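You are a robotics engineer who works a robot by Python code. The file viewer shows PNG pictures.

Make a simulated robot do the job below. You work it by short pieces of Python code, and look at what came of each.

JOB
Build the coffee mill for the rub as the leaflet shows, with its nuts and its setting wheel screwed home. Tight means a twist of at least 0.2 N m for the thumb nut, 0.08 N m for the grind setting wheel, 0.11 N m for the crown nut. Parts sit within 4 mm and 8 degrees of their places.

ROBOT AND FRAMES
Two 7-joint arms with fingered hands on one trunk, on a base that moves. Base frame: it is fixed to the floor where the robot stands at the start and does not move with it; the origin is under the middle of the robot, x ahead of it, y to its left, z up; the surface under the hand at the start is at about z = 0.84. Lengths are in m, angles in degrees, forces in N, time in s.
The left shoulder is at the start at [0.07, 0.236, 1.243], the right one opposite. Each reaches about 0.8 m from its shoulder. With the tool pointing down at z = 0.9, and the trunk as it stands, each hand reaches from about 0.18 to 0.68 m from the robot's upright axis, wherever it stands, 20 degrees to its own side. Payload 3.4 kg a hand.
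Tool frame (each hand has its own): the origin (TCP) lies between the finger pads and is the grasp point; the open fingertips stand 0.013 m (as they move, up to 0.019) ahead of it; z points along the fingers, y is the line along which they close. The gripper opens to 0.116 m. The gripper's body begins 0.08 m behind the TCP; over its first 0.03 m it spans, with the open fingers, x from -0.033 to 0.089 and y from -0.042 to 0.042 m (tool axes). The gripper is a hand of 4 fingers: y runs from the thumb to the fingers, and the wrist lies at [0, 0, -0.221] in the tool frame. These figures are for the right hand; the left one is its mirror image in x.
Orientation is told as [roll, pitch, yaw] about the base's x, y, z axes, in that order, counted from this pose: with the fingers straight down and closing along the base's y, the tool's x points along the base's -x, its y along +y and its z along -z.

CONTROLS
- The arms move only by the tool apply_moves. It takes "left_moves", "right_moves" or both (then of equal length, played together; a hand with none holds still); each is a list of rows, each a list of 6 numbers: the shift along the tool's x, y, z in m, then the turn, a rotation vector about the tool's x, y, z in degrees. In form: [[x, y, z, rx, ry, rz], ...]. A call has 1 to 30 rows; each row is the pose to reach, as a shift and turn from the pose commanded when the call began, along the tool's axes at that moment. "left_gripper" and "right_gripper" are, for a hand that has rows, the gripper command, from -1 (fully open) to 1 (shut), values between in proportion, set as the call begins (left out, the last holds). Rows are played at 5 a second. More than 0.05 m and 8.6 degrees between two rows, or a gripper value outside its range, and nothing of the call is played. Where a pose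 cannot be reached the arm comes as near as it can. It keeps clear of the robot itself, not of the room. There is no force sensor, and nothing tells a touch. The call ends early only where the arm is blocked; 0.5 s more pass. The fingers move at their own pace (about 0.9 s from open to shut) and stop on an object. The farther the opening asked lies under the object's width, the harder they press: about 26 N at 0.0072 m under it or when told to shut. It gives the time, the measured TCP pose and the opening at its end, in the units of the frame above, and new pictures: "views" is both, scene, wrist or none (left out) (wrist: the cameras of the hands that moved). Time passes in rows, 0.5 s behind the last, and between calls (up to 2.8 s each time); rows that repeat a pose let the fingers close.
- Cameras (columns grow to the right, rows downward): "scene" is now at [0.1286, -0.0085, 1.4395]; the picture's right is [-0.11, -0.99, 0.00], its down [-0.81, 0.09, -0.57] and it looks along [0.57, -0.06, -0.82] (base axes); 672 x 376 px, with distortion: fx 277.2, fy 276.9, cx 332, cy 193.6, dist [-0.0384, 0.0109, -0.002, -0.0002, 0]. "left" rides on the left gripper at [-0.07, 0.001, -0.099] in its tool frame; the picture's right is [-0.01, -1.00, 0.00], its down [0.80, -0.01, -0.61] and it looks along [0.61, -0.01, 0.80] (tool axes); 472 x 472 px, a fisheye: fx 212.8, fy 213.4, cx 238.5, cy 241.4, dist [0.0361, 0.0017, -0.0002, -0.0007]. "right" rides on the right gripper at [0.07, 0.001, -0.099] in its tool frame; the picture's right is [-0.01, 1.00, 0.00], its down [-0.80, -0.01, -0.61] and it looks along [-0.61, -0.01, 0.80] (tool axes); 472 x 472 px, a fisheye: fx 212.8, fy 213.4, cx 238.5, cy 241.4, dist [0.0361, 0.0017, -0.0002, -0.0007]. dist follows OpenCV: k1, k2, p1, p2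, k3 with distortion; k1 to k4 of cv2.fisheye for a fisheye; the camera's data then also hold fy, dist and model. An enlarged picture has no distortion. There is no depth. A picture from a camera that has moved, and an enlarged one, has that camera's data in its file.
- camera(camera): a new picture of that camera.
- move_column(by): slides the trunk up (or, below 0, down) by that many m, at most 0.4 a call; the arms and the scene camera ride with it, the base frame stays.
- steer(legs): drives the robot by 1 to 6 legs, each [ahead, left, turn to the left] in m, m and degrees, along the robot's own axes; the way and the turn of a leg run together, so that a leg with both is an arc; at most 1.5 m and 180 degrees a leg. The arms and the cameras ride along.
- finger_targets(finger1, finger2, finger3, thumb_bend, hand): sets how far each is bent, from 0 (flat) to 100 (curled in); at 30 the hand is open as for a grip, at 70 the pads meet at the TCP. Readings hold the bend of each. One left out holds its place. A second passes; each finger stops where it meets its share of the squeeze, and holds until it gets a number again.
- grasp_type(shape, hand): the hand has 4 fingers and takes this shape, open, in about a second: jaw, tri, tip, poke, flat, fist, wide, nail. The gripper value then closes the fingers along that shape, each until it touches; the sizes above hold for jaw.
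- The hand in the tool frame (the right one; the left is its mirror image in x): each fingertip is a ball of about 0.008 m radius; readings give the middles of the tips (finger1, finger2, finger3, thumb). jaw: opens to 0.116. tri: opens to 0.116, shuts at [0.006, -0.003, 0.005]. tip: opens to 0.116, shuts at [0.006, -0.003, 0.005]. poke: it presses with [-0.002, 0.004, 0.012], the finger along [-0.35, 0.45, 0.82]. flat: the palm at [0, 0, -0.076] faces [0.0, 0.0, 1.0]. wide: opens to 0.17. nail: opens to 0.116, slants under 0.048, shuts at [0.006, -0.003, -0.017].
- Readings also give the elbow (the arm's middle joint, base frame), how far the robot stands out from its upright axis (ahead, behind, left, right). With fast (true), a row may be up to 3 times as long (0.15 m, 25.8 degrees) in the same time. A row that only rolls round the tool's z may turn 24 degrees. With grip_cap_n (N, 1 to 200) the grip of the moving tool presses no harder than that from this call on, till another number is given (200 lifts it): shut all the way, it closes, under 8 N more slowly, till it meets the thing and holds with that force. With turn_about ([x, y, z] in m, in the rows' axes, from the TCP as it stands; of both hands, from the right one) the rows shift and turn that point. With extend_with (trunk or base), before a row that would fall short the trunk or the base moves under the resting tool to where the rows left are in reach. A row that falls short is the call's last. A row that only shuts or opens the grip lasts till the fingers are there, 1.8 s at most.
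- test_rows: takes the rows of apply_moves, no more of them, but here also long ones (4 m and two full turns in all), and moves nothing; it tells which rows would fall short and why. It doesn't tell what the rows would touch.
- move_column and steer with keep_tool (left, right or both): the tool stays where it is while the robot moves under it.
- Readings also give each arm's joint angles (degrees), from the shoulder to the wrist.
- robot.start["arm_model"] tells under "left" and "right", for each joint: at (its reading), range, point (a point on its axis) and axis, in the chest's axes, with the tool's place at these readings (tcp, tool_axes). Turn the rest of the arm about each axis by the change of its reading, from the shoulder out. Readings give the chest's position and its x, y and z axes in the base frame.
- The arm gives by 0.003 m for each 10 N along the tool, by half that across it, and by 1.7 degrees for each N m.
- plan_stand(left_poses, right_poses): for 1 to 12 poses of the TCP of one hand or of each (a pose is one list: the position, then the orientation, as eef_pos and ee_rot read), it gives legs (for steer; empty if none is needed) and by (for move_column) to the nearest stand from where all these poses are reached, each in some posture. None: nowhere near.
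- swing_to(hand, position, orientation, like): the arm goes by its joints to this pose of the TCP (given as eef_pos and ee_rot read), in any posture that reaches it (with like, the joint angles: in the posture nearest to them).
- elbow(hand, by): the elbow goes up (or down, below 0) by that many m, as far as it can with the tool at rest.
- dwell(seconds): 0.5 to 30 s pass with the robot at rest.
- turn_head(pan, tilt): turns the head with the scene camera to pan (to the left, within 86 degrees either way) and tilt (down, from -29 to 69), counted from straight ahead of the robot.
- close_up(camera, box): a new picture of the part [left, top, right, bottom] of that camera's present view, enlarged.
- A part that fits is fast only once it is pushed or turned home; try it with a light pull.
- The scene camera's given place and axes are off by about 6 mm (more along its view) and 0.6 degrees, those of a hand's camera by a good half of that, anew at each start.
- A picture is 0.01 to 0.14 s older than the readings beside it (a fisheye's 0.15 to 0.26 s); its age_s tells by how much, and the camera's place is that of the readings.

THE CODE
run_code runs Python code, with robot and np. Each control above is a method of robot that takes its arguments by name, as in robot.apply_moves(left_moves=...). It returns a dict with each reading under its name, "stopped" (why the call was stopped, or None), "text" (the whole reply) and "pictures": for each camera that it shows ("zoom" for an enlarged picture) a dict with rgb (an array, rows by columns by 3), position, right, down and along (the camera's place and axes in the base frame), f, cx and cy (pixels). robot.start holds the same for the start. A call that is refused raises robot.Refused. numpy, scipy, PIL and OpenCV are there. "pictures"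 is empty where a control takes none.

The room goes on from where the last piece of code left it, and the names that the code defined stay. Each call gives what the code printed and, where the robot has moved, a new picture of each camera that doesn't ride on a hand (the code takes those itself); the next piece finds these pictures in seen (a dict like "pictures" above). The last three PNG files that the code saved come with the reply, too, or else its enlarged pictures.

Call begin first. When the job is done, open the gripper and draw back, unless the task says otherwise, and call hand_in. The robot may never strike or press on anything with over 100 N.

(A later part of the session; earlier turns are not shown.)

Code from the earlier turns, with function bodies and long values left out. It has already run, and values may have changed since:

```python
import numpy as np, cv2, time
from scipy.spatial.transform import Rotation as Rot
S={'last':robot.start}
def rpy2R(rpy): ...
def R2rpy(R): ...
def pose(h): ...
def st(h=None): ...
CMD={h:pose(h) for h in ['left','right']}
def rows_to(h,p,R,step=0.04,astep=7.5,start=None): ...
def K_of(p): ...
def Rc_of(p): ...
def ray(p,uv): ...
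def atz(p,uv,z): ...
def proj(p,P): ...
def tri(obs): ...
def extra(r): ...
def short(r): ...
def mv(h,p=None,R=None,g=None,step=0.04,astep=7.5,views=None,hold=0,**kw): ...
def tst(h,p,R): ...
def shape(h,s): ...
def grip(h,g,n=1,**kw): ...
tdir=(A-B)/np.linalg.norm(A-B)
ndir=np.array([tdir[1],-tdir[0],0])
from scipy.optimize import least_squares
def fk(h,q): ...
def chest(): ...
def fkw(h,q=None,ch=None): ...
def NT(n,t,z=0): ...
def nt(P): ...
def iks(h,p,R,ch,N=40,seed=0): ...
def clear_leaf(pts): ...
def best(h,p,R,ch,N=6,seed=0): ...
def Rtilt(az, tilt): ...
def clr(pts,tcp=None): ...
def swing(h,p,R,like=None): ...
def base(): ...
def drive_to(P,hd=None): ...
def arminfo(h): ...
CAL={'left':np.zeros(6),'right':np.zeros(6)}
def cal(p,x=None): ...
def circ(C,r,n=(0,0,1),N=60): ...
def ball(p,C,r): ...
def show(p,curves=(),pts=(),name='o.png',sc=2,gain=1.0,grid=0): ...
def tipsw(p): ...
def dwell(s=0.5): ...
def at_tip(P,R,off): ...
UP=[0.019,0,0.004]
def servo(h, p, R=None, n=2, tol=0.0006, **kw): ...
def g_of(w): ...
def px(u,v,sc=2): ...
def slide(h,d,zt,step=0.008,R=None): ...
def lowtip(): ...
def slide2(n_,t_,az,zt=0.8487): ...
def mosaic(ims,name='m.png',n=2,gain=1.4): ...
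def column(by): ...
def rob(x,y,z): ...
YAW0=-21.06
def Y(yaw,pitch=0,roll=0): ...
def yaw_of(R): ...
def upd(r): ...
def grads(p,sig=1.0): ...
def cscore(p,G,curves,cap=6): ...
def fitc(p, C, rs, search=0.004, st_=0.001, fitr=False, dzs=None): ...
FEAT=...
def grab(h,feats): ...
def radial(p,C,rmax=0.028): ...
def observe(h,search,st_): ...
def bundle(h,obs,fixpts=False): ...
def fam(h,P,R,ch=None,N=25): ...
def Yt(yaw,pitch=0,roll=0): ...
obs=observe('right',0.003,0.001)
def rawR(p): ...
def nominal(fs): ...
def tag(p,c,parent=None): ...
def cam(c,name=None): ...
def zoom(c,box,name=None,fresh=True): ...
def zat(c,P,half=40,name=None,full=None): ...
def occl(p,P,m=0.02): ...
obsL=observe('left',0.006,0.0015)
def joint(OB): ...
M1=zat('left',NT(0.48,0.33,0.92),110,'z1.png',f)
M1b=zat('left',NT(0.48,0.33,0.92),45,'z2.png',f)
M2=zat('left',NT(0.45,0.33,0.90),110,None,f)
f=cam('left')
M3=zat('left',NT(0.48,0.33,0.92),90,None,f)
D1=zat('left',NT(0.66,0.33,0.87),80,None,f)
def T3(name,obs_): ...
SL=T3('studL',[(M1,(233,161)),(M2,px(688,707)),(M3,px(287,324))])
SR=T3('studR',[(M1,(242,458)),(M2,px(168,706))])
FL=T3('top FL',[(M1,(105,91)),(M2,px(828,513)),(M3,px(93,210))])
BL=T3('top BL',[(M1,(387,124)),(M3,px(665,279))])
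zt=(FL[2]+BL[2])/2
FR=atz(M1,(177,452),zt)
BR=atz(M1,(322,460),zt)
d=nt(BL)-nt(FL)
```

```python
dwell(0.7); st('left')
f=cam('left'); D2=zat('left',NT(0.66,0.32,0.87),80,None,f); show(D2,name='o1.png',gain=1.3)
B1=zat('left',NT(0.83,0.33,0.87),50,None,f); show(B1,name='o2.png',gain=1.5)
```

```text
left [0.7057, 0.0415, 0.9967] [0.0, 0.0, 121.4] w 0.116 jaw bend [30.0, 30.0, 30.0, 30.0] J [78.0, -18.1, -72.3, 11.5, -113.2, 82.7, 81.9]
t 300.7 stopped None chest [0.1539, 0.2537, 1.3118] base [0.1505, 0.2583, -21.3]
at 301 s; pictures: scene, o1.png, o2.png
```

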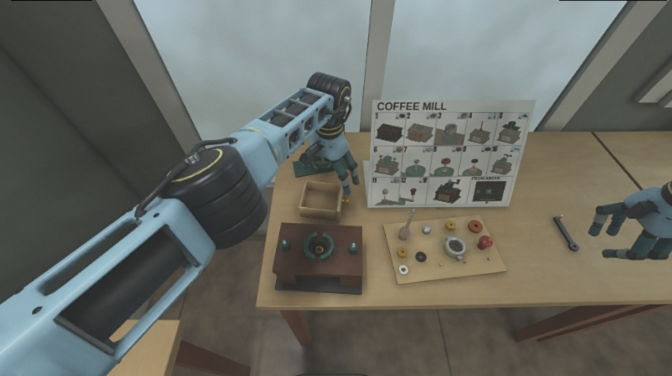

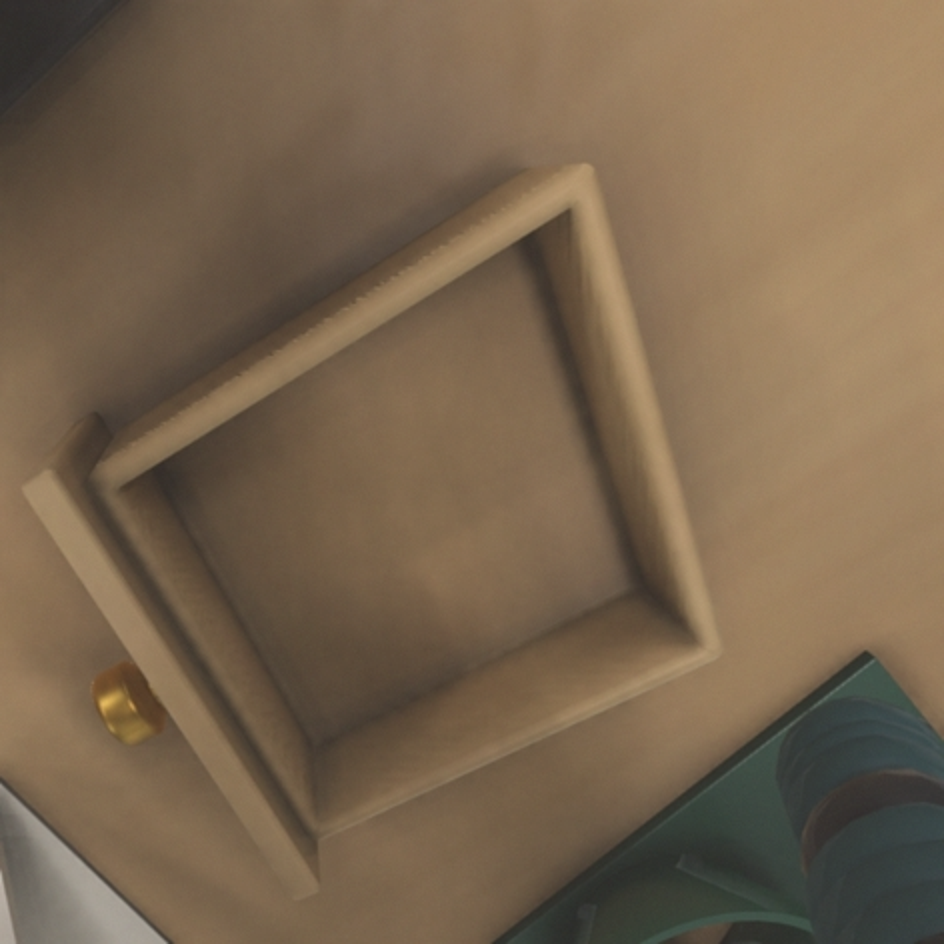

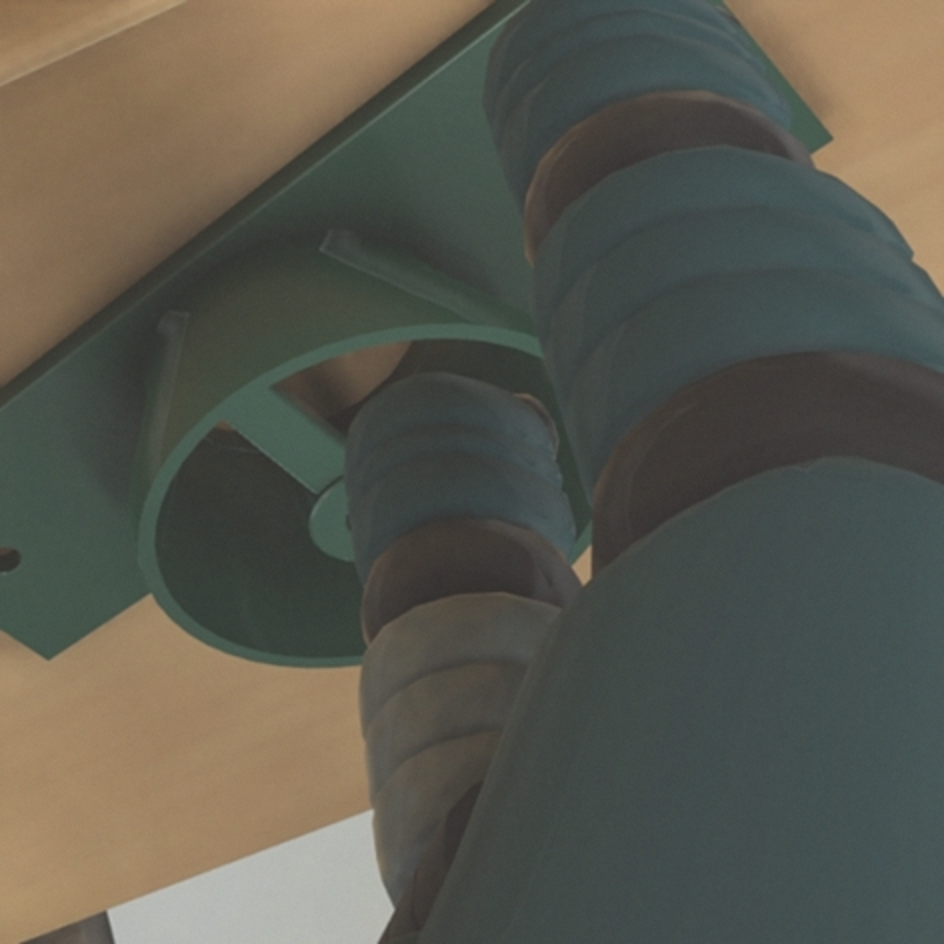

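```python
a1=T3('rear near outer',[(D1,px(237,377)),(D2,px(591,163))])
a2=T3('rear far outer',[(D1,px(639,462)),(D2,px(721,654))])
a3=T3('rear near inner',[(D1,px(252,406)),(D2,px(572,207))])
a4=T3('front near inner',[(D1,px(208,833)),(D2,px(120,488))])
p1=T3('panel near in',[(D1,px(168,843)),(D2,px(48,470))])
p2=T3('panel near out',[(D1,px(168,864)),(D2,px(23,489))])
p3=T3('panel far in',[(D1,px(515,897)),(D2,px(318,890))])
p4=T3('panel far out',[(D1,px(511,917)),(D2,px(297,900))])
kn=T3('knob',[(D1,px(322,912)),(D2,px(125,705))])
fl=T3('floor',[(D1,px(455,820)),(D2,px(315,745))])
print(np.linalg.norm(a1-a2),np.linalg.norm(p1-p3),np.linalg.norm(p1-p2))
for a,b in [(a1,a2),(p1,p3),(p2,p4)]: d=nt(b)-nt(a); print(np.degrees(np.arctan2(d[1],d[0])))
d=nt(a3)-nt(a4); print(np.linalg.norm(d),np.degrees(np.arctan2(d[1],d[0])))
# ceiling of the opening
uax=Rot.from_euler('z',-3.3,degrees=True).apply(ndir); vax=Rot.from_euler('z',-3.3,degrees=True).apply(tdir)
MC=(SL+SR)/2; MC[2]=0
def onplane(p,uv,P0,nrm): o,d=ray(p,uv); return o+d*((P0-o)@nrm)/(d@nrm)
def uvz(P): d=np.array(P)-MC; return np.array([d@uax,d@vax,P[2]])
def UV(u,v,z): return MC+u*uax+v*vax+np.array([0,0,z])
for uv in [(257,297),(611,304),(230,461),(635,467)]: print(uvz(onplane(M2,px(*uv),MC-0.055*uax,uax)))
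for uv in [(816,471),(828,513)]: print(uvz(onplane(M2,px(*uv),FL,uax)))
print(uvz(FL),uvz(BL),uvz(atz(M2,px(802,258),0.848)))
```

```text
rear near outer [0.6142 0.3805 0.8835] [0.06, 0.06]
rear far outer [0.7142 0.3666 0.8819] [0.55, 0.55]
rear near inner [0.6179 0.3755 0.8824] [0.29, 0.29]
front near inner [0.6047 0.2791 0.8902] [1.97, 1.97]
panel near in [0.5928 0.2728 0.8899] [0.99, 0.99]
panel near out [0.5924 0.2661 0.8897] [0.86, 0.86]
panel far in [0.7055 0.2584 0.8945] [0.88, 0.88]
panel far out [0.7072 0.2503 0.8909] [0.49, 0.49]
knob [0.6463 0.2397 0.8637] [0.18, 0.18]
floor [0.6995 0.2639 0.8303] [0.43, 0.43]
0.10095908361082001 0.11370579632191591 0.006711824231480867
-7.916015249163721
-7.2526530150010124
-7.8286973687903885
0.09758281219119842 82.22257188434371
[-0.055  -0.0548  0.8477]
[-0.055   0.0535  0.848 ]
[-0.055  -0.0538  0.9104]
[-0.055   0.0534  0.9107]
[-0.0593  0.0994  0.9146]
[-0.0593  0.0993  0.9278]
[-0.0593  0.1     0.9283] [0.0663 0.0999 0.9295] [-0.0723  0.1053  0.848 ]
at 301 s; pictures: none, as the robot has not moved
```

```python
def RT(az,tilt): return Rtilt(az+YAW0,tilt)   # azimuth in table axes
mv('left',NT(0.50,0.42,1.08),Y(90)); mv('left',NT(0.36,0.55,1.10),Y(60)); st('left')
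dax=Rot.from_euler('z',82.2,degrees=True).apply(ndir); dlat=np.cross([0,0,1],dax)
PC=(p1+p3)/2; RC=(a1+a2)/2; print(nt(PC),nt(RC),(RC-PC)@dlat,(RC-PC)@dax)
PC=PC+dlat*((RC-PC)@dlat)/2
Gd=PC+0.030*dax; Gd[2]=0.872
Rd=RT(82.2,25); Td=at_tip(Gd,Rd,UP)
for n_,t_,hd,zc in [(0.12,0.18,-1,1.25),(0.12,0.22,-1,1.25)]:
    ch=(NT(n_,t_,zc),Rot.from_euler('z',hd,degrees=True).as_matrix())
    for dz in (0,0.16): print(n_,t_,dz,fam('right',Td+[0,0,dz],Rd,ch,10)[:1])
Ri=RT(-3.3,25)
for n_,t_,hd,zc in [(-0.06,0.32,-1,1.25),(-0.06,0.32,-21,1.25),(0.0,0.32,-1,1.25)]:
    ch=(NT(n_,t_,zc),Rot.from_euler('z',hd,degrees=True).as_matrix())
    for u_ in (-0.17,-0.065): print(n_,t_,hd,u_,fam('right',at_tip(UV(u_,0,0.885),Ri,UP),Ri,ch,10)[:1])
```

```text
left [0.5296, 0.3857, 1.1028] [-0.2, -0.1, 39.1] w 0.116 jaw bend [30.0, 30.0, 30.0, 30.0] J [70.8, 83.5, -66.3, 143.9, -87.8, 94.3, 30.3]
t 305.4 stopped None chest [0.1528, 0.256, 1.3077] base [0.1505, 0.2583, -21.3]
[0.6491 0.2656 0.8922] [0.6642 0.3735 0.8827] -0.0002650462452884172 0.10897087833919125
0.12 0.18 0 [(58, array([  63.,   38.,  -86.,   86., -104.,   52., -105.]), array([ 0.5111, -0.0816,  1.1478]))]
0.12 0.18 0.16 [(47, array([ 90.,  43., -94.,  97., -86.,  61., -99.]), array([ 0.5268, -0.0991,  1.2495]))]
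0.12 0.22 0 [(52, array([  69.,   45.,  -95.,   91.,  -98.,   47., -107.]), array([ 0.5105, -0.0724,  1.173 ]))]
0.12 0.22 0.16 [(42, array([  96.,   50., -102.,  102.,  -82.,   58., -103.]), array([ 0.5139, -0.0919,  1.2668]))]
-0.06 0.32 -1 -0.17 [(13, array([  59.,   35., -102.,  131., -150.,   99.,   33.]), array([0.3206, 0.0637, 1.1227]))]
-0.06 0.32 -1 -0.065 [(24, array([  57.,   43.,  -89.,  120.,   34.,  -89., -166.]), array([0.3136, 0.029 , 1.1307]))]
-0.06 0.32 -21 -0.17 [(9, array([  51.,   17.,  -93.,  117., -155.,   99.,   10.]), array([0.2159, 0.0315, 1.079 ]))]
-0.06 0.32 -21 -0.065 [(37, array([  79.,   14., -110.,  101.,   49.,  -74., -167.]), array([0.2729, 0.0452, 1.1905]))]
0.0 0.32 -1 -0.17 [(9, array([-41.,  -9., -42., 135., -50., -85., 134.]), array([-0.027 ,  0.124 ,  1.0348]))]
0.0 0.32 -1 -0.065 [(16, array([  55.,   41.,  -94.,  128.,   30.,  -96., -158.]), array([0.3712, 0.0371, 1.1206]))]
at 305 s; pictures: scene
```

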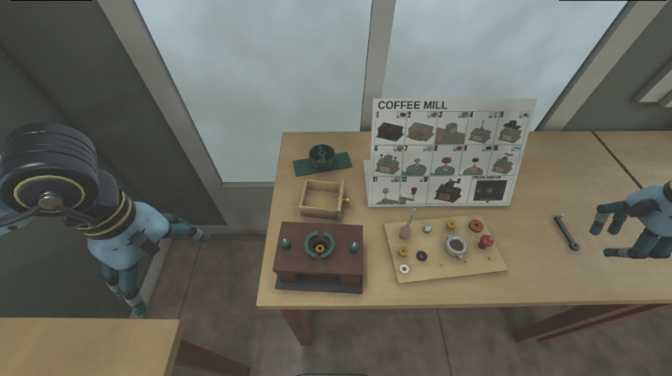

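```python
drive_to(NT(0.05,0.20),-1); drive_to(NT(0.12,0.20)); column(-0.05)
print(nt(pose('right')[0]),yaw_of(pose('right')[1]),S['last']['right_joint angles'])
mv('right',NT(0.50,0.0,1.08),Y(180),g=-1)
mv('right',NT(0.58,0.25,1.06),Y(262)); 
mv('right',Td+[0,0,0.08],Rd); dwell(0.7); arminfo('right')
r=shape('right','wide'); print(r['right_fingertips'],r['right_bend'])
for g in (-0.8,-0.6,-0.4):
    r=grip('right',g,2); print(g,r['right_grip_width'],r['right_fingertips'],r['right_bend'])
r=grip('right',-0.6,2); dwell(0.6)
def drawer_model(PC,dax,z0=0.84):
    dl=np.cross([0,0,1],dax); P=lambda a,b,z: np.array([PC[0],PC[1],z0+z])+a*dax+b*dl
    return [np.array([P(0,-.0505,.043),P(.108,-.0505,.043),P(.108,.0505,.043),P(0,.0505,.043),P(0,-.0505,.043)]),np.array([P(0,-.057,.051),P(-.007,-.057,.051),P(-.007,.057,.051),P(0,.057,.051),P(0,-.057,.051)])]
z=zat('right',Gd,110); show(z,drawer_model(PC,dax),name='o1.png',gain=1.3)
```

```text
base [0.1179, 0.1656, -1.3] [0.0505 0.1969 0.    ] None {}
base [0.1849, 0.142, -1.1] [0.1215 0.199  0.    ] None {}
[ 0.6554 -0.1853  0.9975] 110.06 [56.0, 96.4, -66.2, 95.5, -87.4, 79.8, -0.6]
tcp [0.6498 0.2786 0.9466] wrist [0.6372 0.1861 1.1478] elbow [ 0.5054 -0.0887  1.1569] clr 0.161 [59.6, 43.0, -70.4, 96.4, -106.0, 66.0, -104.0]
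[[0.019, 0.0908, -0.011], [-0.0188, 0.0929, -0.0129], [-0.0191, -0.0935, -0.0121], [0.0189, -0.0938, -0.013]] [1.0, 0.0, 0.0, 0.0]
-0.8 0.1509 [[0.0198, 0.0845, -0.0058], [-0.0185, 0.0849, -0.0071], [-0.0186, -0.0836, -0.0069], [0.0183, -0.0839, -0.0059]] [11.0, 10.0, 11.0, 31.0]
-0.6 0.1372 [[0.0194, 0.0737, -0.0003], [-0.0193, 0.074, -0.0006], [-0.0191, -0.0743, -0.0008], [0.0197, -0.0741, -0.0006]] [22.0, 22.0, 22.0, 32.0]
-0.4 0.1162 [[0.0191, 0.0673, 0.0043], [-0.0194, 0.0679, 0.0036], [-0.0191, -0.0671, 0.0035], [0.0191, -0.0676, 0.0039]] [29.0, 28.0, 29.0, 24.0]
at 327 s; pictures: scene, o1.png
```

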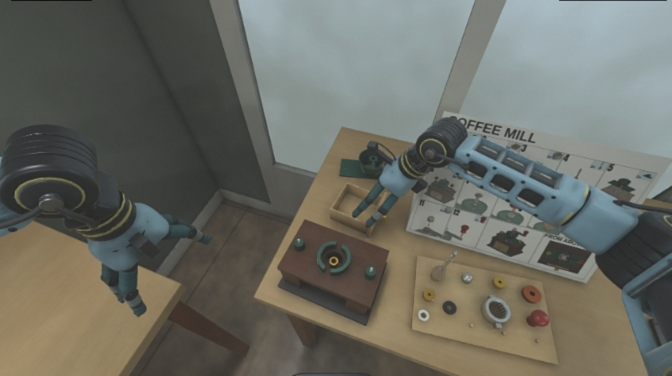

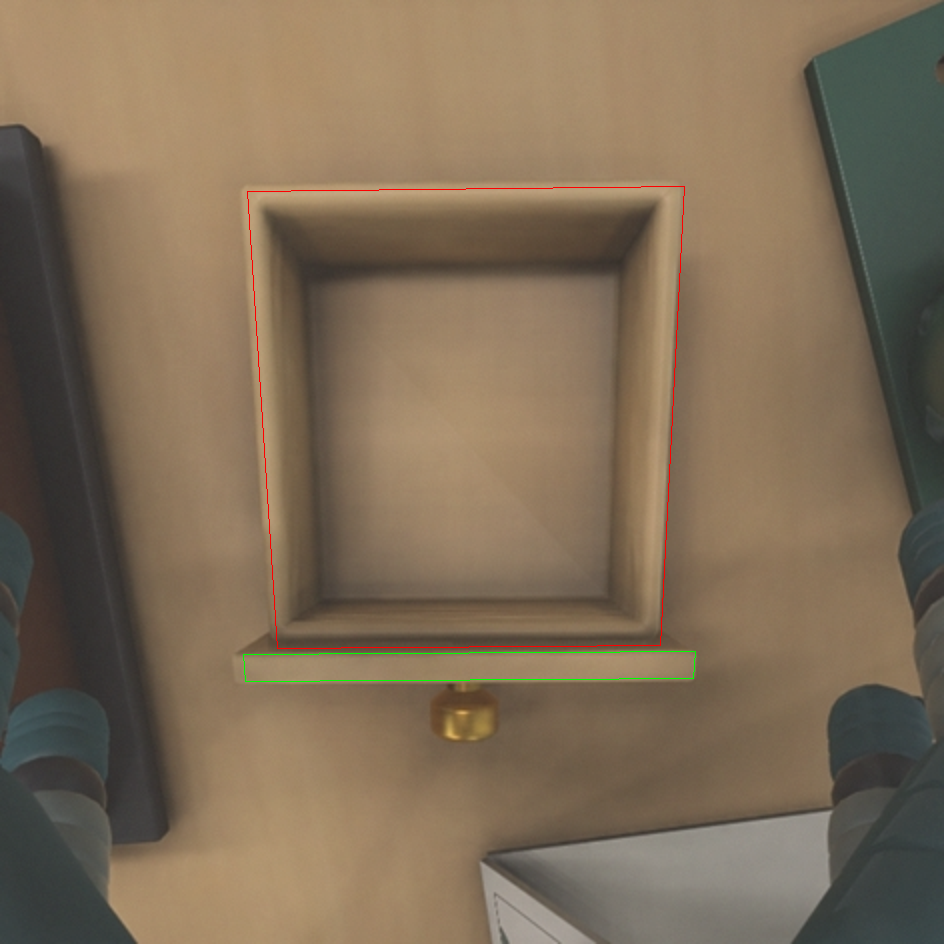

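```python
def ft(h,**k):
    r=upd(robot.finger_targets(hand=h,**k)); return r
def tips(h='right'): r=S['last']; print(h,'w',r[h+'_grip_width'],r[h+'_bend'],r[h+'_fingertips'])
PC=PC+0.001*dlat
Gd=PC+0.0305*dax; Gd[2]=0.871; Td=at_tip(Gd,Rd,UP)
mv('right',Td+[0,0,0.03],Rd,step=0.015,grip_cap_n=25); print(servo('right',Td+[0,0,0.03]))
mv('right',CMD['right'][0]-[0,0,0.03],step=0.01); dwell(); print(pose('right')[0]-Td)
ft('right',finger1=45,thumb_bend=45); dwell(0.7); tips()
z=zat('right',Gd,130); show(z,drawer_model(PC,dax)+[ball(z,c,0.008) for c in tipsw(z)],name='o1.png',gain=1.3)
```

```text
[-0.0005 -0.0008 -0.0003]
[-0.0006 -0.0002 -0.0003]
right w 0.1001 [31.0, 19.0, 20.0, 41.0] [[0.0194, 0.0638, 0.0031], [-0.0191, 0.0757, -0.0022], [-0.0191, -0.0767, -0.0006], [0.018, -0.051, 0.0051]]
at 334 s; pictures: scene, o1.png
```

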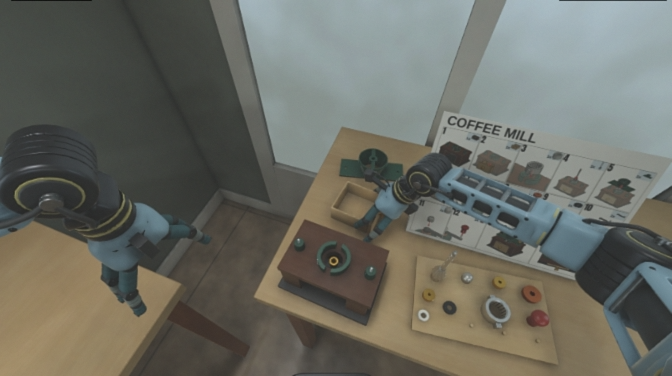

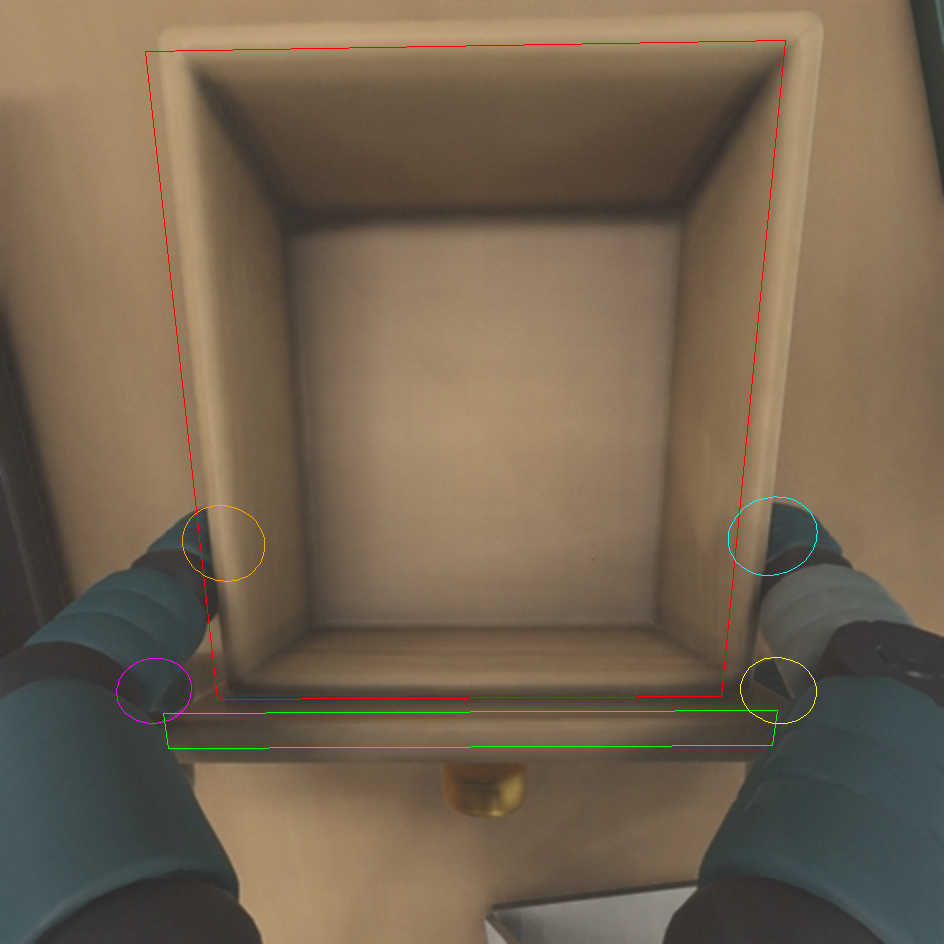

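```python
za=zoom('right',[108,30,368,290])
mv('right',CMD['right'][0]+[0,0,0.02],step=0.005); dwell(0.8); tips()
zb=zoom('right',[108,30,368,290]); mosaic([za['rgb'],zb['rgb']])
```

```text
right w 0.1007 [31.0, 19.0, 20.0, 42.0] [[0.019, 0.0653, 0.0033], [-0.0191, 0.0757, -0.0022], [-0.0191, -0.0767, -0.0006], [0.0193, -0.0498, 0.0039]]
at 337 s; pictures: scene, m.png
```

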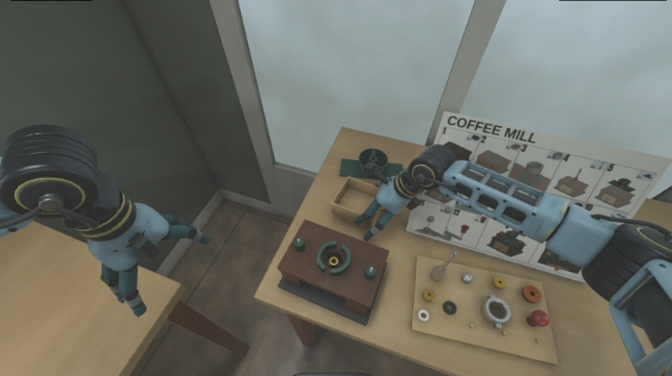

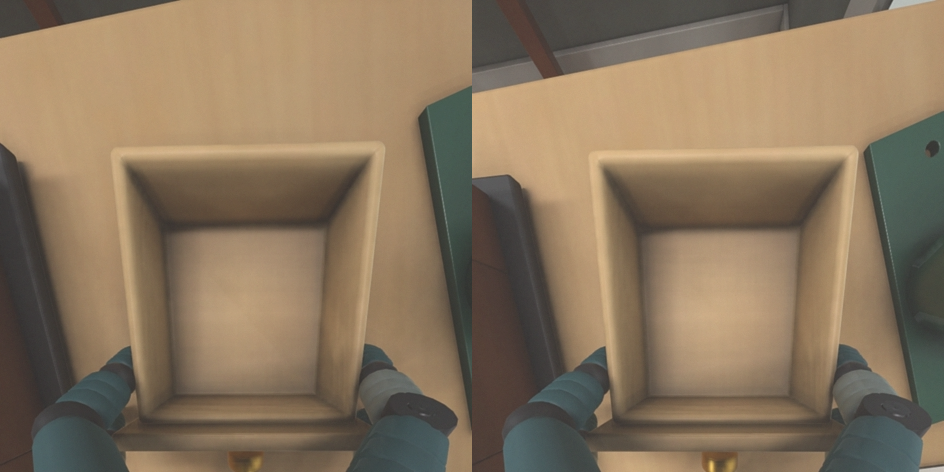

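```python
dwell(6); tips()
zc=zoom('right',[108,30,368,290]); mosaic([zb['rgb'],zc['rgb']])
print(np.abs(zb['rgb'].astype(float)-zc['rgb']).mean())
```

```text
right w 0.1007 [31.0, 19.0, 20.0, 42.0] [[0.019, 0.0653, 0.0033], [-0.0191, 0.0757, -0.0022], [-0.0191, -0.0767, -0.0006], [0.0193, -0.0498, 0.0039]]
1.8777784760126401
at 343 s; pictures: scene, m.png
```

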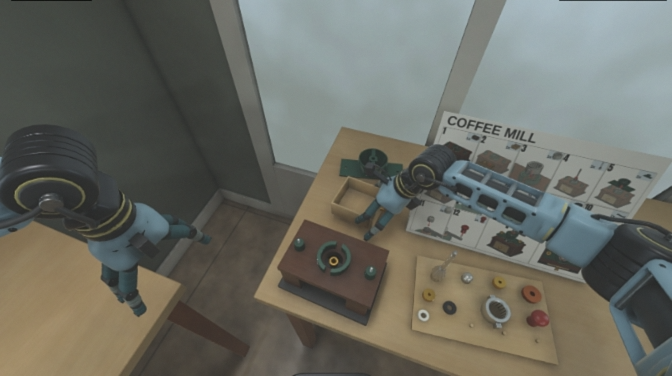

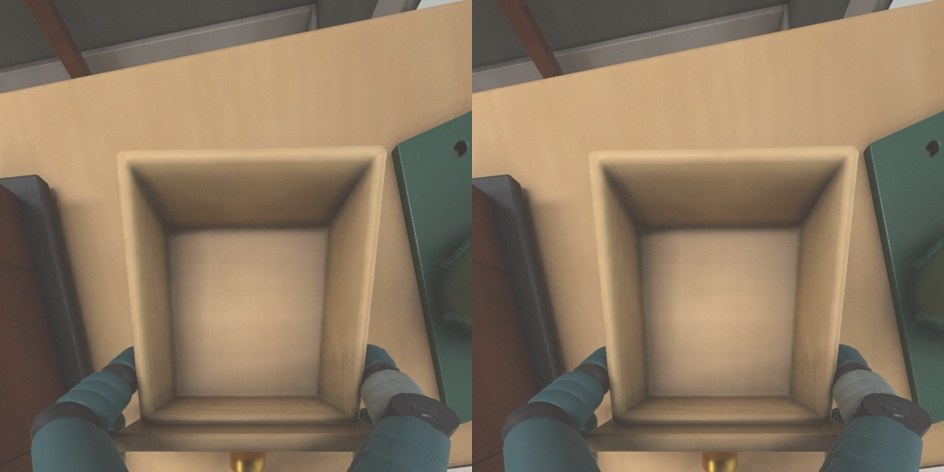

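```python
mv('right',CMD['right'][0]+[0,0,0.14],step=0.015)
mv('right',NT(0.58,0.23,1.03),Ri,step=0.015,astep=4); dwell(); arminfo('right'); tips()
drive_to(NT(-0.12,0.30)); dwell(); arminfo('right'); tips()
zd=zoom('right',[108,30,368,290]); mosaic([zc['rgb'],zd['rgb']])
tst('right',at_tip(UV(-0.175,0,0.89),Ri,UP),Ri)
```

```text
tcp [0.5804 0.2315 1.0306] wrist [0.4861 0.2362 1.2323] elbow [ 0.5217 -0.0616  1.1776] clr 0.275 [67.8, 37.9, -73.4, 124.1, -128.5, 107.1, 9.2]
right w 0.0776 [39.0, 19.0, 20.0, 48.0] [[0.0186, 0.0524, 0.0071], [-0.0191, 0.0757, -0.0022], [-0.0191, -0.0767, -0.0006], [0.0186, -0.0394, 0.0044]]
base [-0.0008, 0.3236, -1.6] [-0.117   0.3017  0.    ] None {}
tcp [0.3415 0.3312 1.0298] wrist [0.2461 0.3362 1.2312] elbow [0.279  0.0381 1.1766] clr 0.484 [67.8, 37.9, -73.4, 124.0, -128.5, 107.1, 9.1]
right w 0.0776 [39.0, 19.0, 20.0, 48.0] [[0.0186, 0.0524, 0.0071], [-0.0191, 0.0757, -0.0022], [-0.0191, -0.0767, -0.0006], [0.0186, -0.0394, 0.0044]]
every row is in reach
right fingertips at the last pose, as now bent (base frame): [[0.371, 0.154, 0.889], [0.326, 0.149, 0.881], [0.389, 0.287, 0.88], [0.408, 0.238, 0.891]]
at 353 s; pictures: scene, m.png
```

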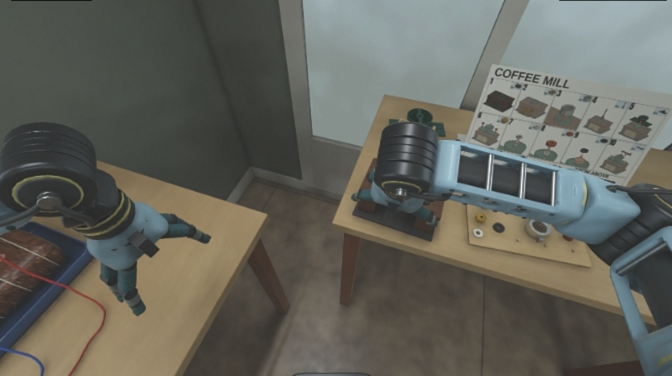

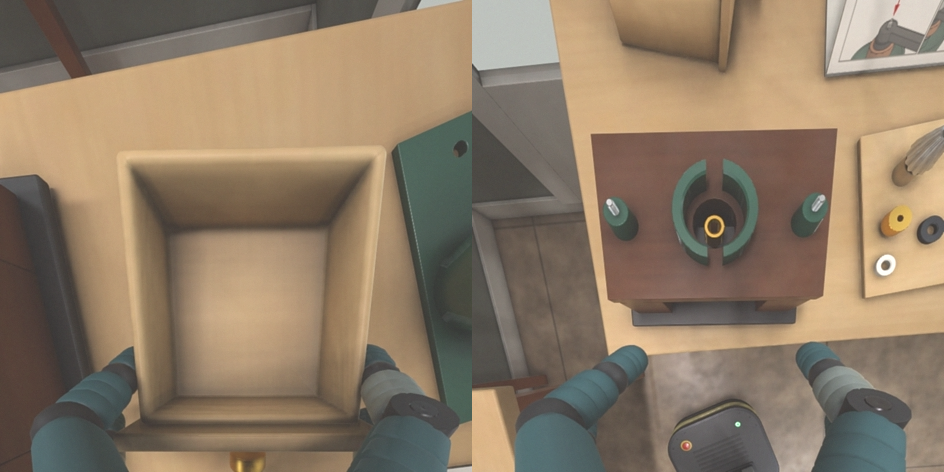

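```python
grip('right',-0.6,2)
drive_to(NT(0.05,0.20)); 
mv('right',NT(0.52,0.25,1.06),RT(40,15)); 
drive_to(NT(0.12,0.20)); 
mv('right',Td+[0,0,0.10],Rd); dwell(0.7); tips()
z=zat('right',Gd,120); show(z,drawer_model(PC,dax,0.845),name='o1.png',gain=1.3)
zat('scene',NT(0.66,0.32,0.87),45,'s.png')
```

```text
base [0.1173, 0.1658, -1.1] [0.0499 0.1969 0.    ] None {}
base [0.1815, 0.1487, -1.4] [0.1159 0.204  0.    ] None {}
right w 0.1357 [20.0, 20.0, 19.0, 31.0] [[0.0187, 0.0759, -0.0017], [-0.0192, 0.0763, -0.0009], [-0.0191, -0.0767, -0.0006], [0.0193, -0.0759, -0.0009]]
at 363 s; pictures: scene, o1.png, s.png
```

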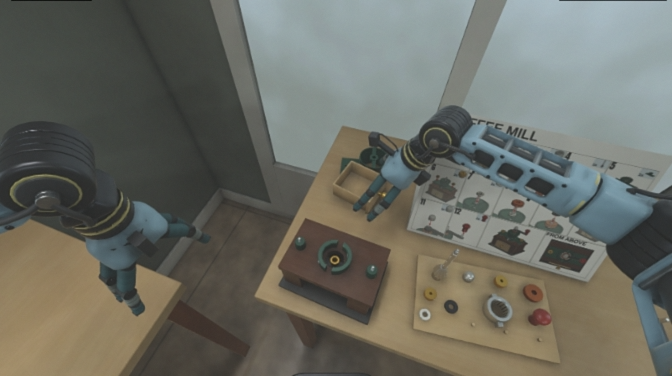

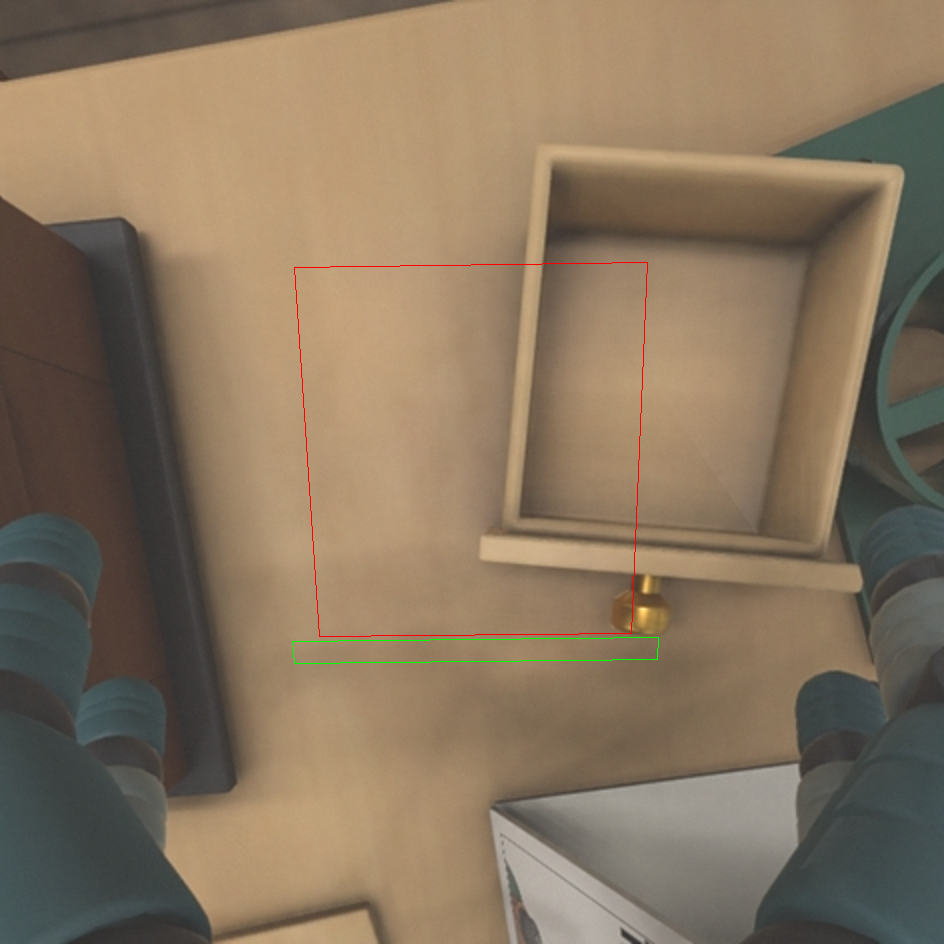

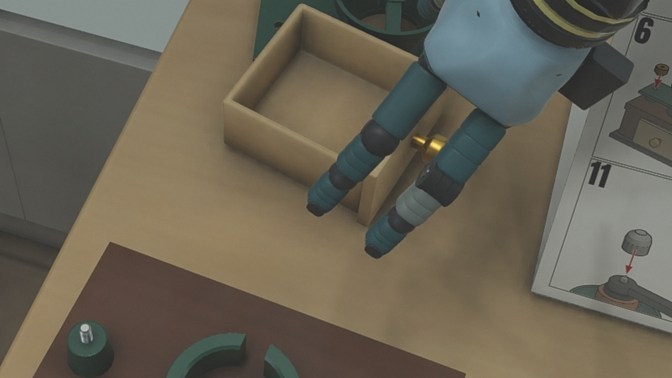

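```python
c1=atz(z,px(538,145),0.888); c2=atz(z,px(905,167),0.892); c3=atz(z,px(503,528),0.888); c4=atz(z,px(826,556),0.892)
for c in (c1,c2,c3,c4): print(nt(c))
print(np.linalg.norm(c1-c2),np.linalg.norm(c3-c4),np.linalg.norm(c1-c3))
d=nt(c1)-nt(c3); az=np.degrees(np.arctan2(d[1],d[0])); print(az)
dax2=Rot.from_euler('z',az,degrees=True).apply(ndir); dlat2=np.cross([0,0,1],dax2)
Gw=(c1+c3)/2-0.0025*dlat2-0.002*dax2; Gw[2]=0.875
shape('right','jaw'); grip('right',g_of(0.035),2)
Rw=RT(az,0); Tw=at_tip(Gw,Rw,[0,0,0.004])
mv('right',Tw+[0,0,0.05],Rw,step=0.02); print(servo('right',Tw+[0,0,0.05])); arminfo('right')
z=zat('right',Gw,110); show(z,[np.array([c1,c2,c4,c3,c1])]+[ball(z,c-[0,0,0.05],0.008) for c in tipsw(z)],name='o1.png',gain=1.3)
```

```text
[0.6858 0.3994 0.888 ]
[0.7831 0.3775 0.892 ]
[0.6618 0.298  0.888 ]
[0.7589 0.2751 0.892 ]
0.09983930511030736 0.09980590547104161 0.1042181333894606
76.70197210598737
[-0.0005 -0.0002  0.0007]
tcp [0.6753 0.3458 0.9297] wrist [0.6729 0.3459 1.1527] elbow [0.5165 0.0865 1.1871] clr 0.193 [74.7, 7.7, -82.5, 52.4, -105.1, 85.1, -102.7]
at 370 s; pictures: scene, o1.png
```

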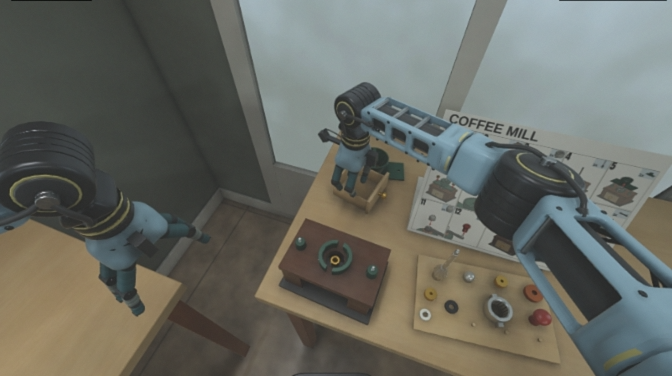

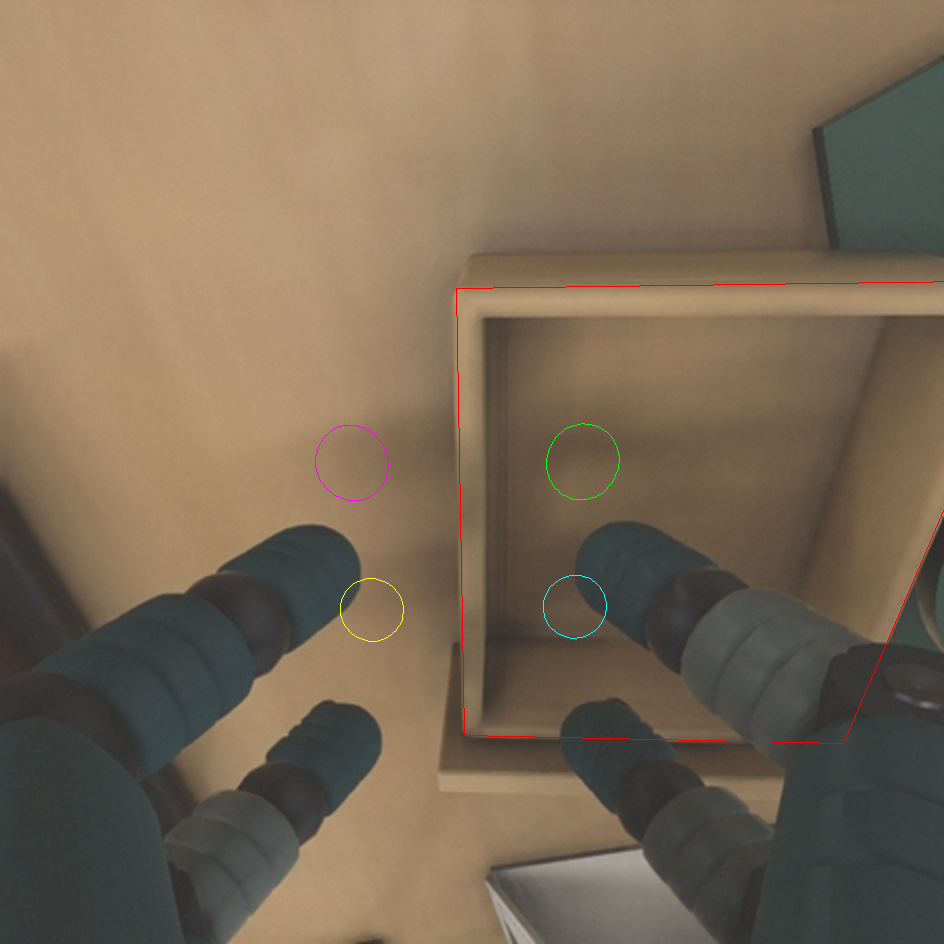

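```python
mv('right',CMD['right'][0]-[0,0,0.05],step=0.012)
grip('right',g_of(0.002),4,grip_cap_n=10); dwell(); tips()
mv('right',CMD['right'][0]+0.058*dlat2-0.012*dax2,step=0.006); dwell(); tips()
grip('right',g_of(0.035),3)
mv('right',CMD['right'][0]+[0,0,0.06],step=0.015)
mv('right',Td+[0,0,0.09]+0.02*tdir,RT(az,25),g=-1); dwell(0.7)
z=zat('right',Gd+0.02*tdir,120); show(z,[],name='o1.png',gain=1.3)
```

```text
right w 0.002 [70.0, 70.0, 70.0, 69.0] [[0.0184, 0.0076, 0.0044], [-0.019, 0.0073, 0.005], [-0.0191, -0.0083, 0.0037], [0.019, -0.009, 0.0037]]
right w 0.0001 [70.0, 70.0, 70.0, 70.0] [[0.0184, 0.0076, 0.0044], [-0.019, 0.0073, 0.005], [-0.0191, -0.0083, 0.0037], [0.019, -0.009, 0.0037]]
at 383 s; pictures: scene, o1.png
```

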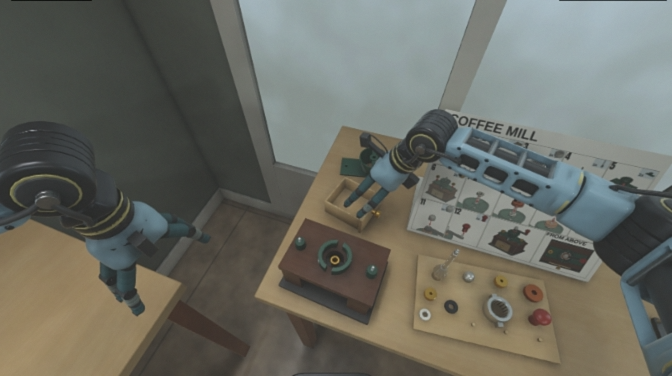

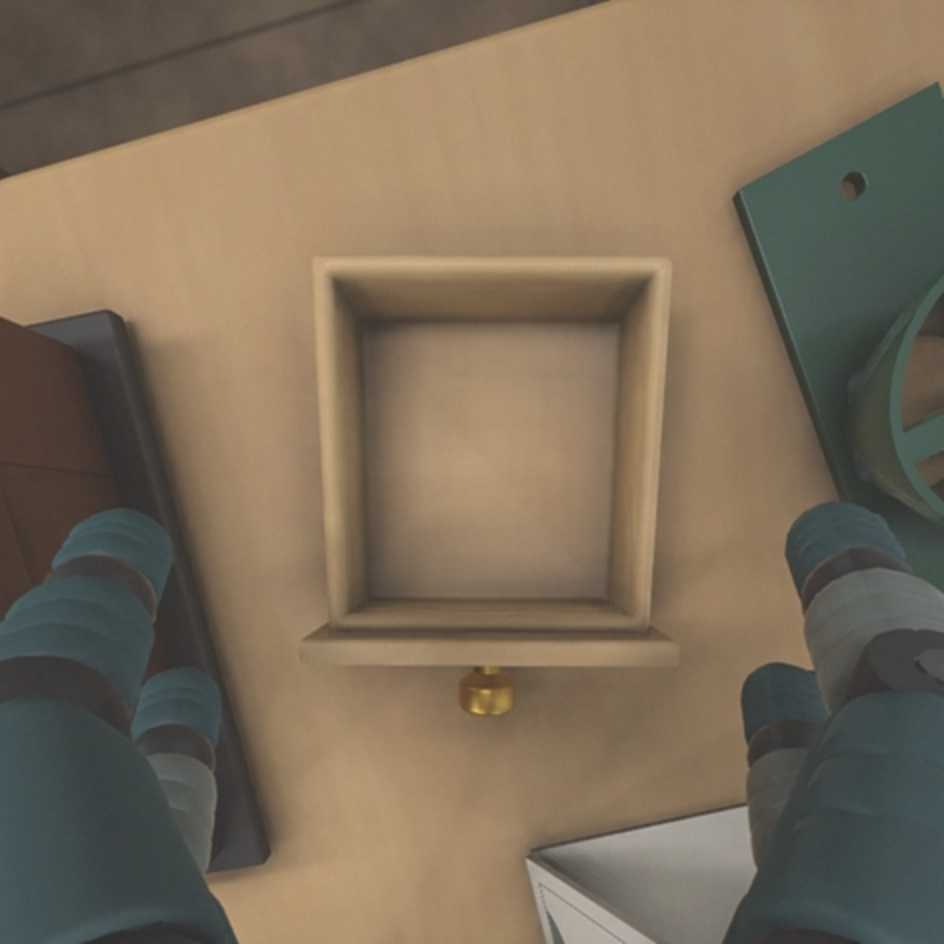

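```python
c1=atz(z,px(314,257),0.888); c2=atz(z,px(672,260),0.888); c3=atz(z,px(301,641),0.895); c4=atz(z,px(678,644),0.895); c5=atz(z,px(301,663),0.895)
print(np.linalg.norm(c1-c2),np.linalg.norm(c3-c4),np.linalg.norm(c3-c5))
PC=(c3+c4)/2; RC=(c1+c2)/2; d=nt(RC)-nt(PC); az=np.degrees(np.arctan2(d[1],d[0])); print(az,np.linalg.norm(d[:2]),nt(PC))
d=nt(c2)-nt(c1); print(np.degrees(np.arctan2(d[1],d[0]))+90)
dax=Rot.from_euler('z',az,degrees=True).apply(ndir); dlat=np.cross([0,0,1],dax)
def drawer_model(PC,dax,z0=0.84):
    dl=np.cross([0,0,1],dax); P=lambda a,b,z: np.array([PC[0],PC[1],z0+z])+a*dax+b*dl
    return [np.array([P(0,-.05,.048),P(.107,-.05,.048),P(.107,.05,.048),P(0,.05,.048),P(0,-.05,.048)]),np.array([P(0,-.0565,.055),P(-.007,-.0565,.055),P(-.007,.0565,.055),P(0,.0565,.055),P(0,-.0565,.055)])]
Rd=RT(az,25); Gd=PC+0.031*dax; Gd[2]=0.872; Td=at_tip(Gd,Rd,UP)
shape('right','wide'); grip('right',-0.6,2)
mv('right',Td+[0,0,0.03],Rd,step=0.015); print(servo('right',Td+[0,0,0.03]))
mv('right',CMD['right'][0]-[0,0,0.03],step=0.01); dwell(); print(pose('right')[0]-Td)
z=zat('right',Gd,130); show(z,drawer_model(PC,dax)+[ball(z,c,0.008) for c in tipsw(z)],name='o1.png',gain=1.3)
grip('right',1,6,grip_cap_n=200); dwell(0.7); tips()
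z=zat('right',Gd,130); show(z,drawer_model(PC,dax)+[ball(z,c,0.008) for c in tipsw(z)],name='o2.png',gain=1.3)
zat('scene',Gd,40,'s.png')
```

```text
0.09847588501107118 0.11353880904401491 0.006826016940342271
76.01365054024762 0.1062548129393104 [0.6497 0.2854 0.895 ]
75.81331983286053
[-0.0001  0.0018  0.0009]
[-0.0013  0.0005 -0.0004]
right w 0.1015 [36.0, 32.0, 33.0, 38.0] [[0.0193, 0.0577, 0.0059], [-0.0188, 0.063, 0.0047], [-0.0189, -0.0604, 0.0055], [0.0192, -0.0539, 0.0049]]
at 394 s; pictures: scene, o1.png, o2.png, s.png
```

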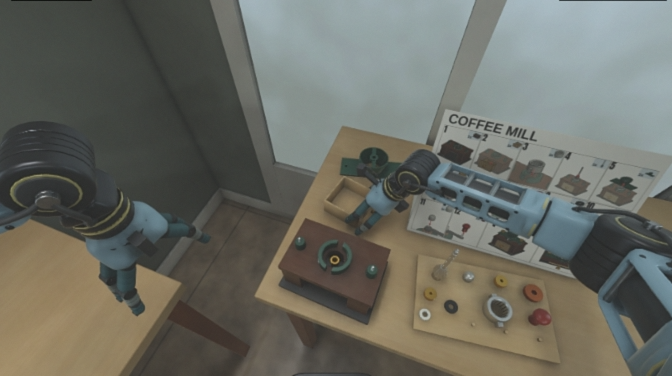

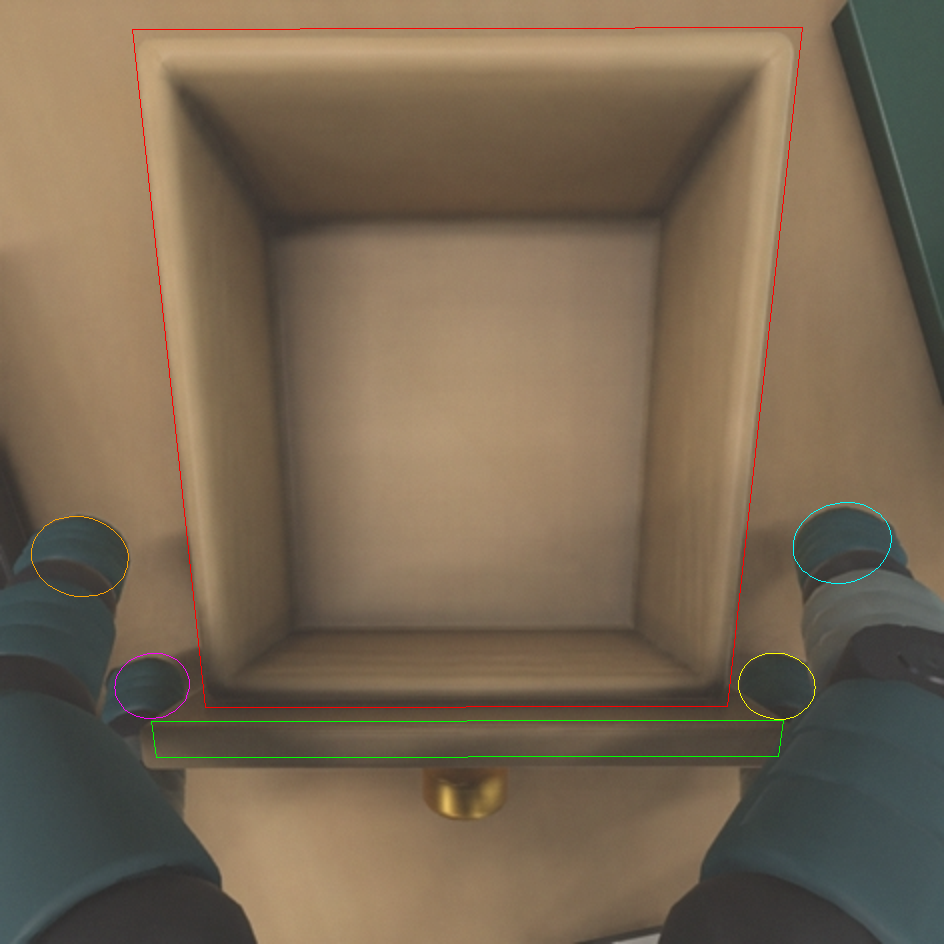

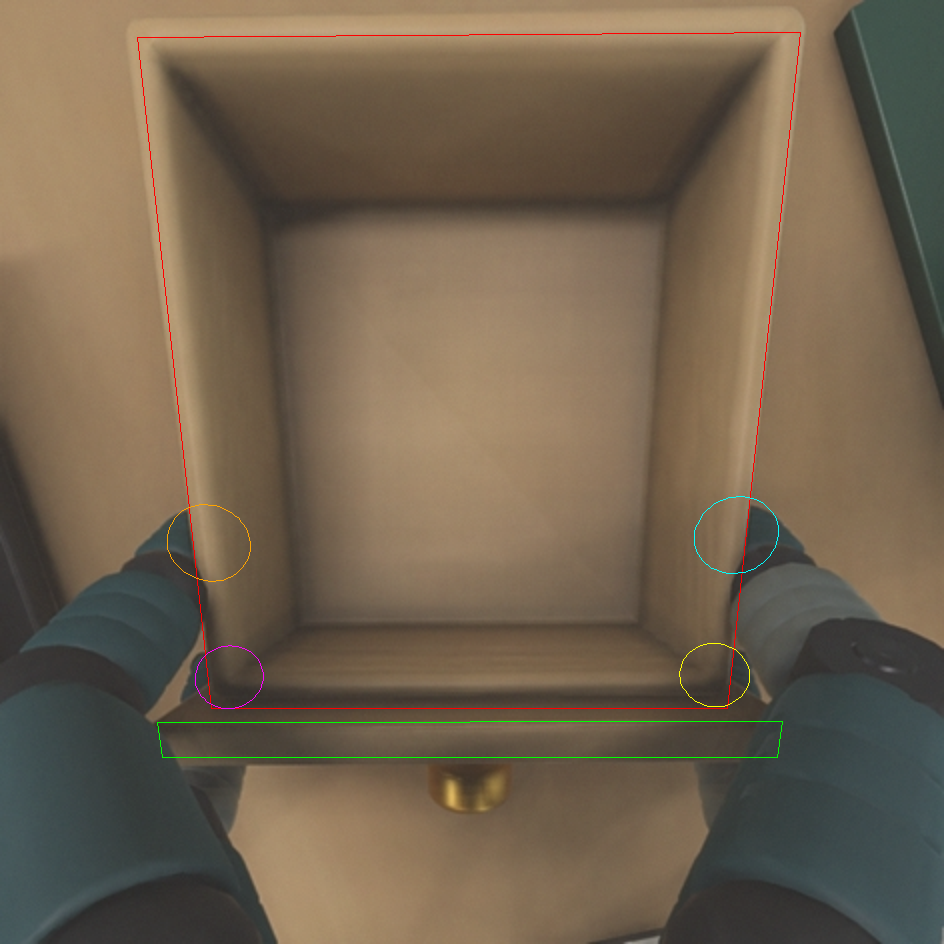

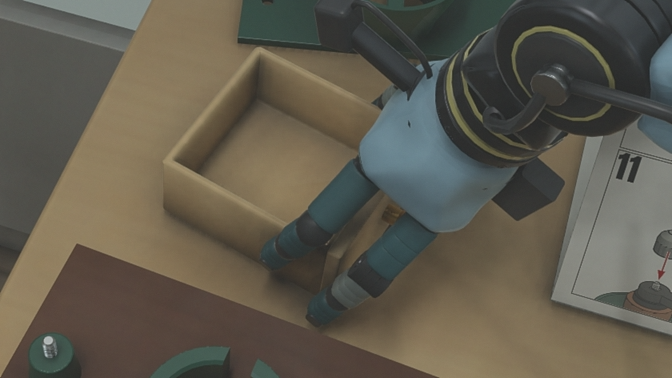

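```python
za=zoom('right',[108,30,368,290])
P0=CMD['right'][0].copy()
mv('right',P0+[0,0,0.02],step=0.005); dwell(0.6); tips()
zb=zoom('right',[108,30,368,290])
for k in range(2):
    mv('right',P0+[0,0,0.04],step=0.02); mv('right',P0+[0,0,0.018],step=0.022)
    mv('right',P0+[0,0,0.018]+0.015*ndir,step=0.02); mv('right',P0+[0,0,0.018],step=0.02)
dwell(0.6); tips()
zc=zoom('right',[108,30,368,290]); mosaic([za['rgb'],zb['rgb'],zc['rgb']],n=3)
```

```text
right w 0.1014 [36.0, 32.0, 33.0, 38.0] [[0.0193, 0.0577, 0.0059], [-0.0188, 0.063, 0.0047], [-0.0189, -0.0604, 0.0055], [0.0192, -0.0539, 0.0049]]
right w 0.1013 [36.0, 32.0, 34.0, 38.0] [[0.019, 0.0578, 0.0051], [-0.0188, 0.063, 0.0047], [-0.0191, -0.0598, 0.0058], [0.0178, -0.0543, 0.0037]]
at 405 s; pictures: scene, m.png
```

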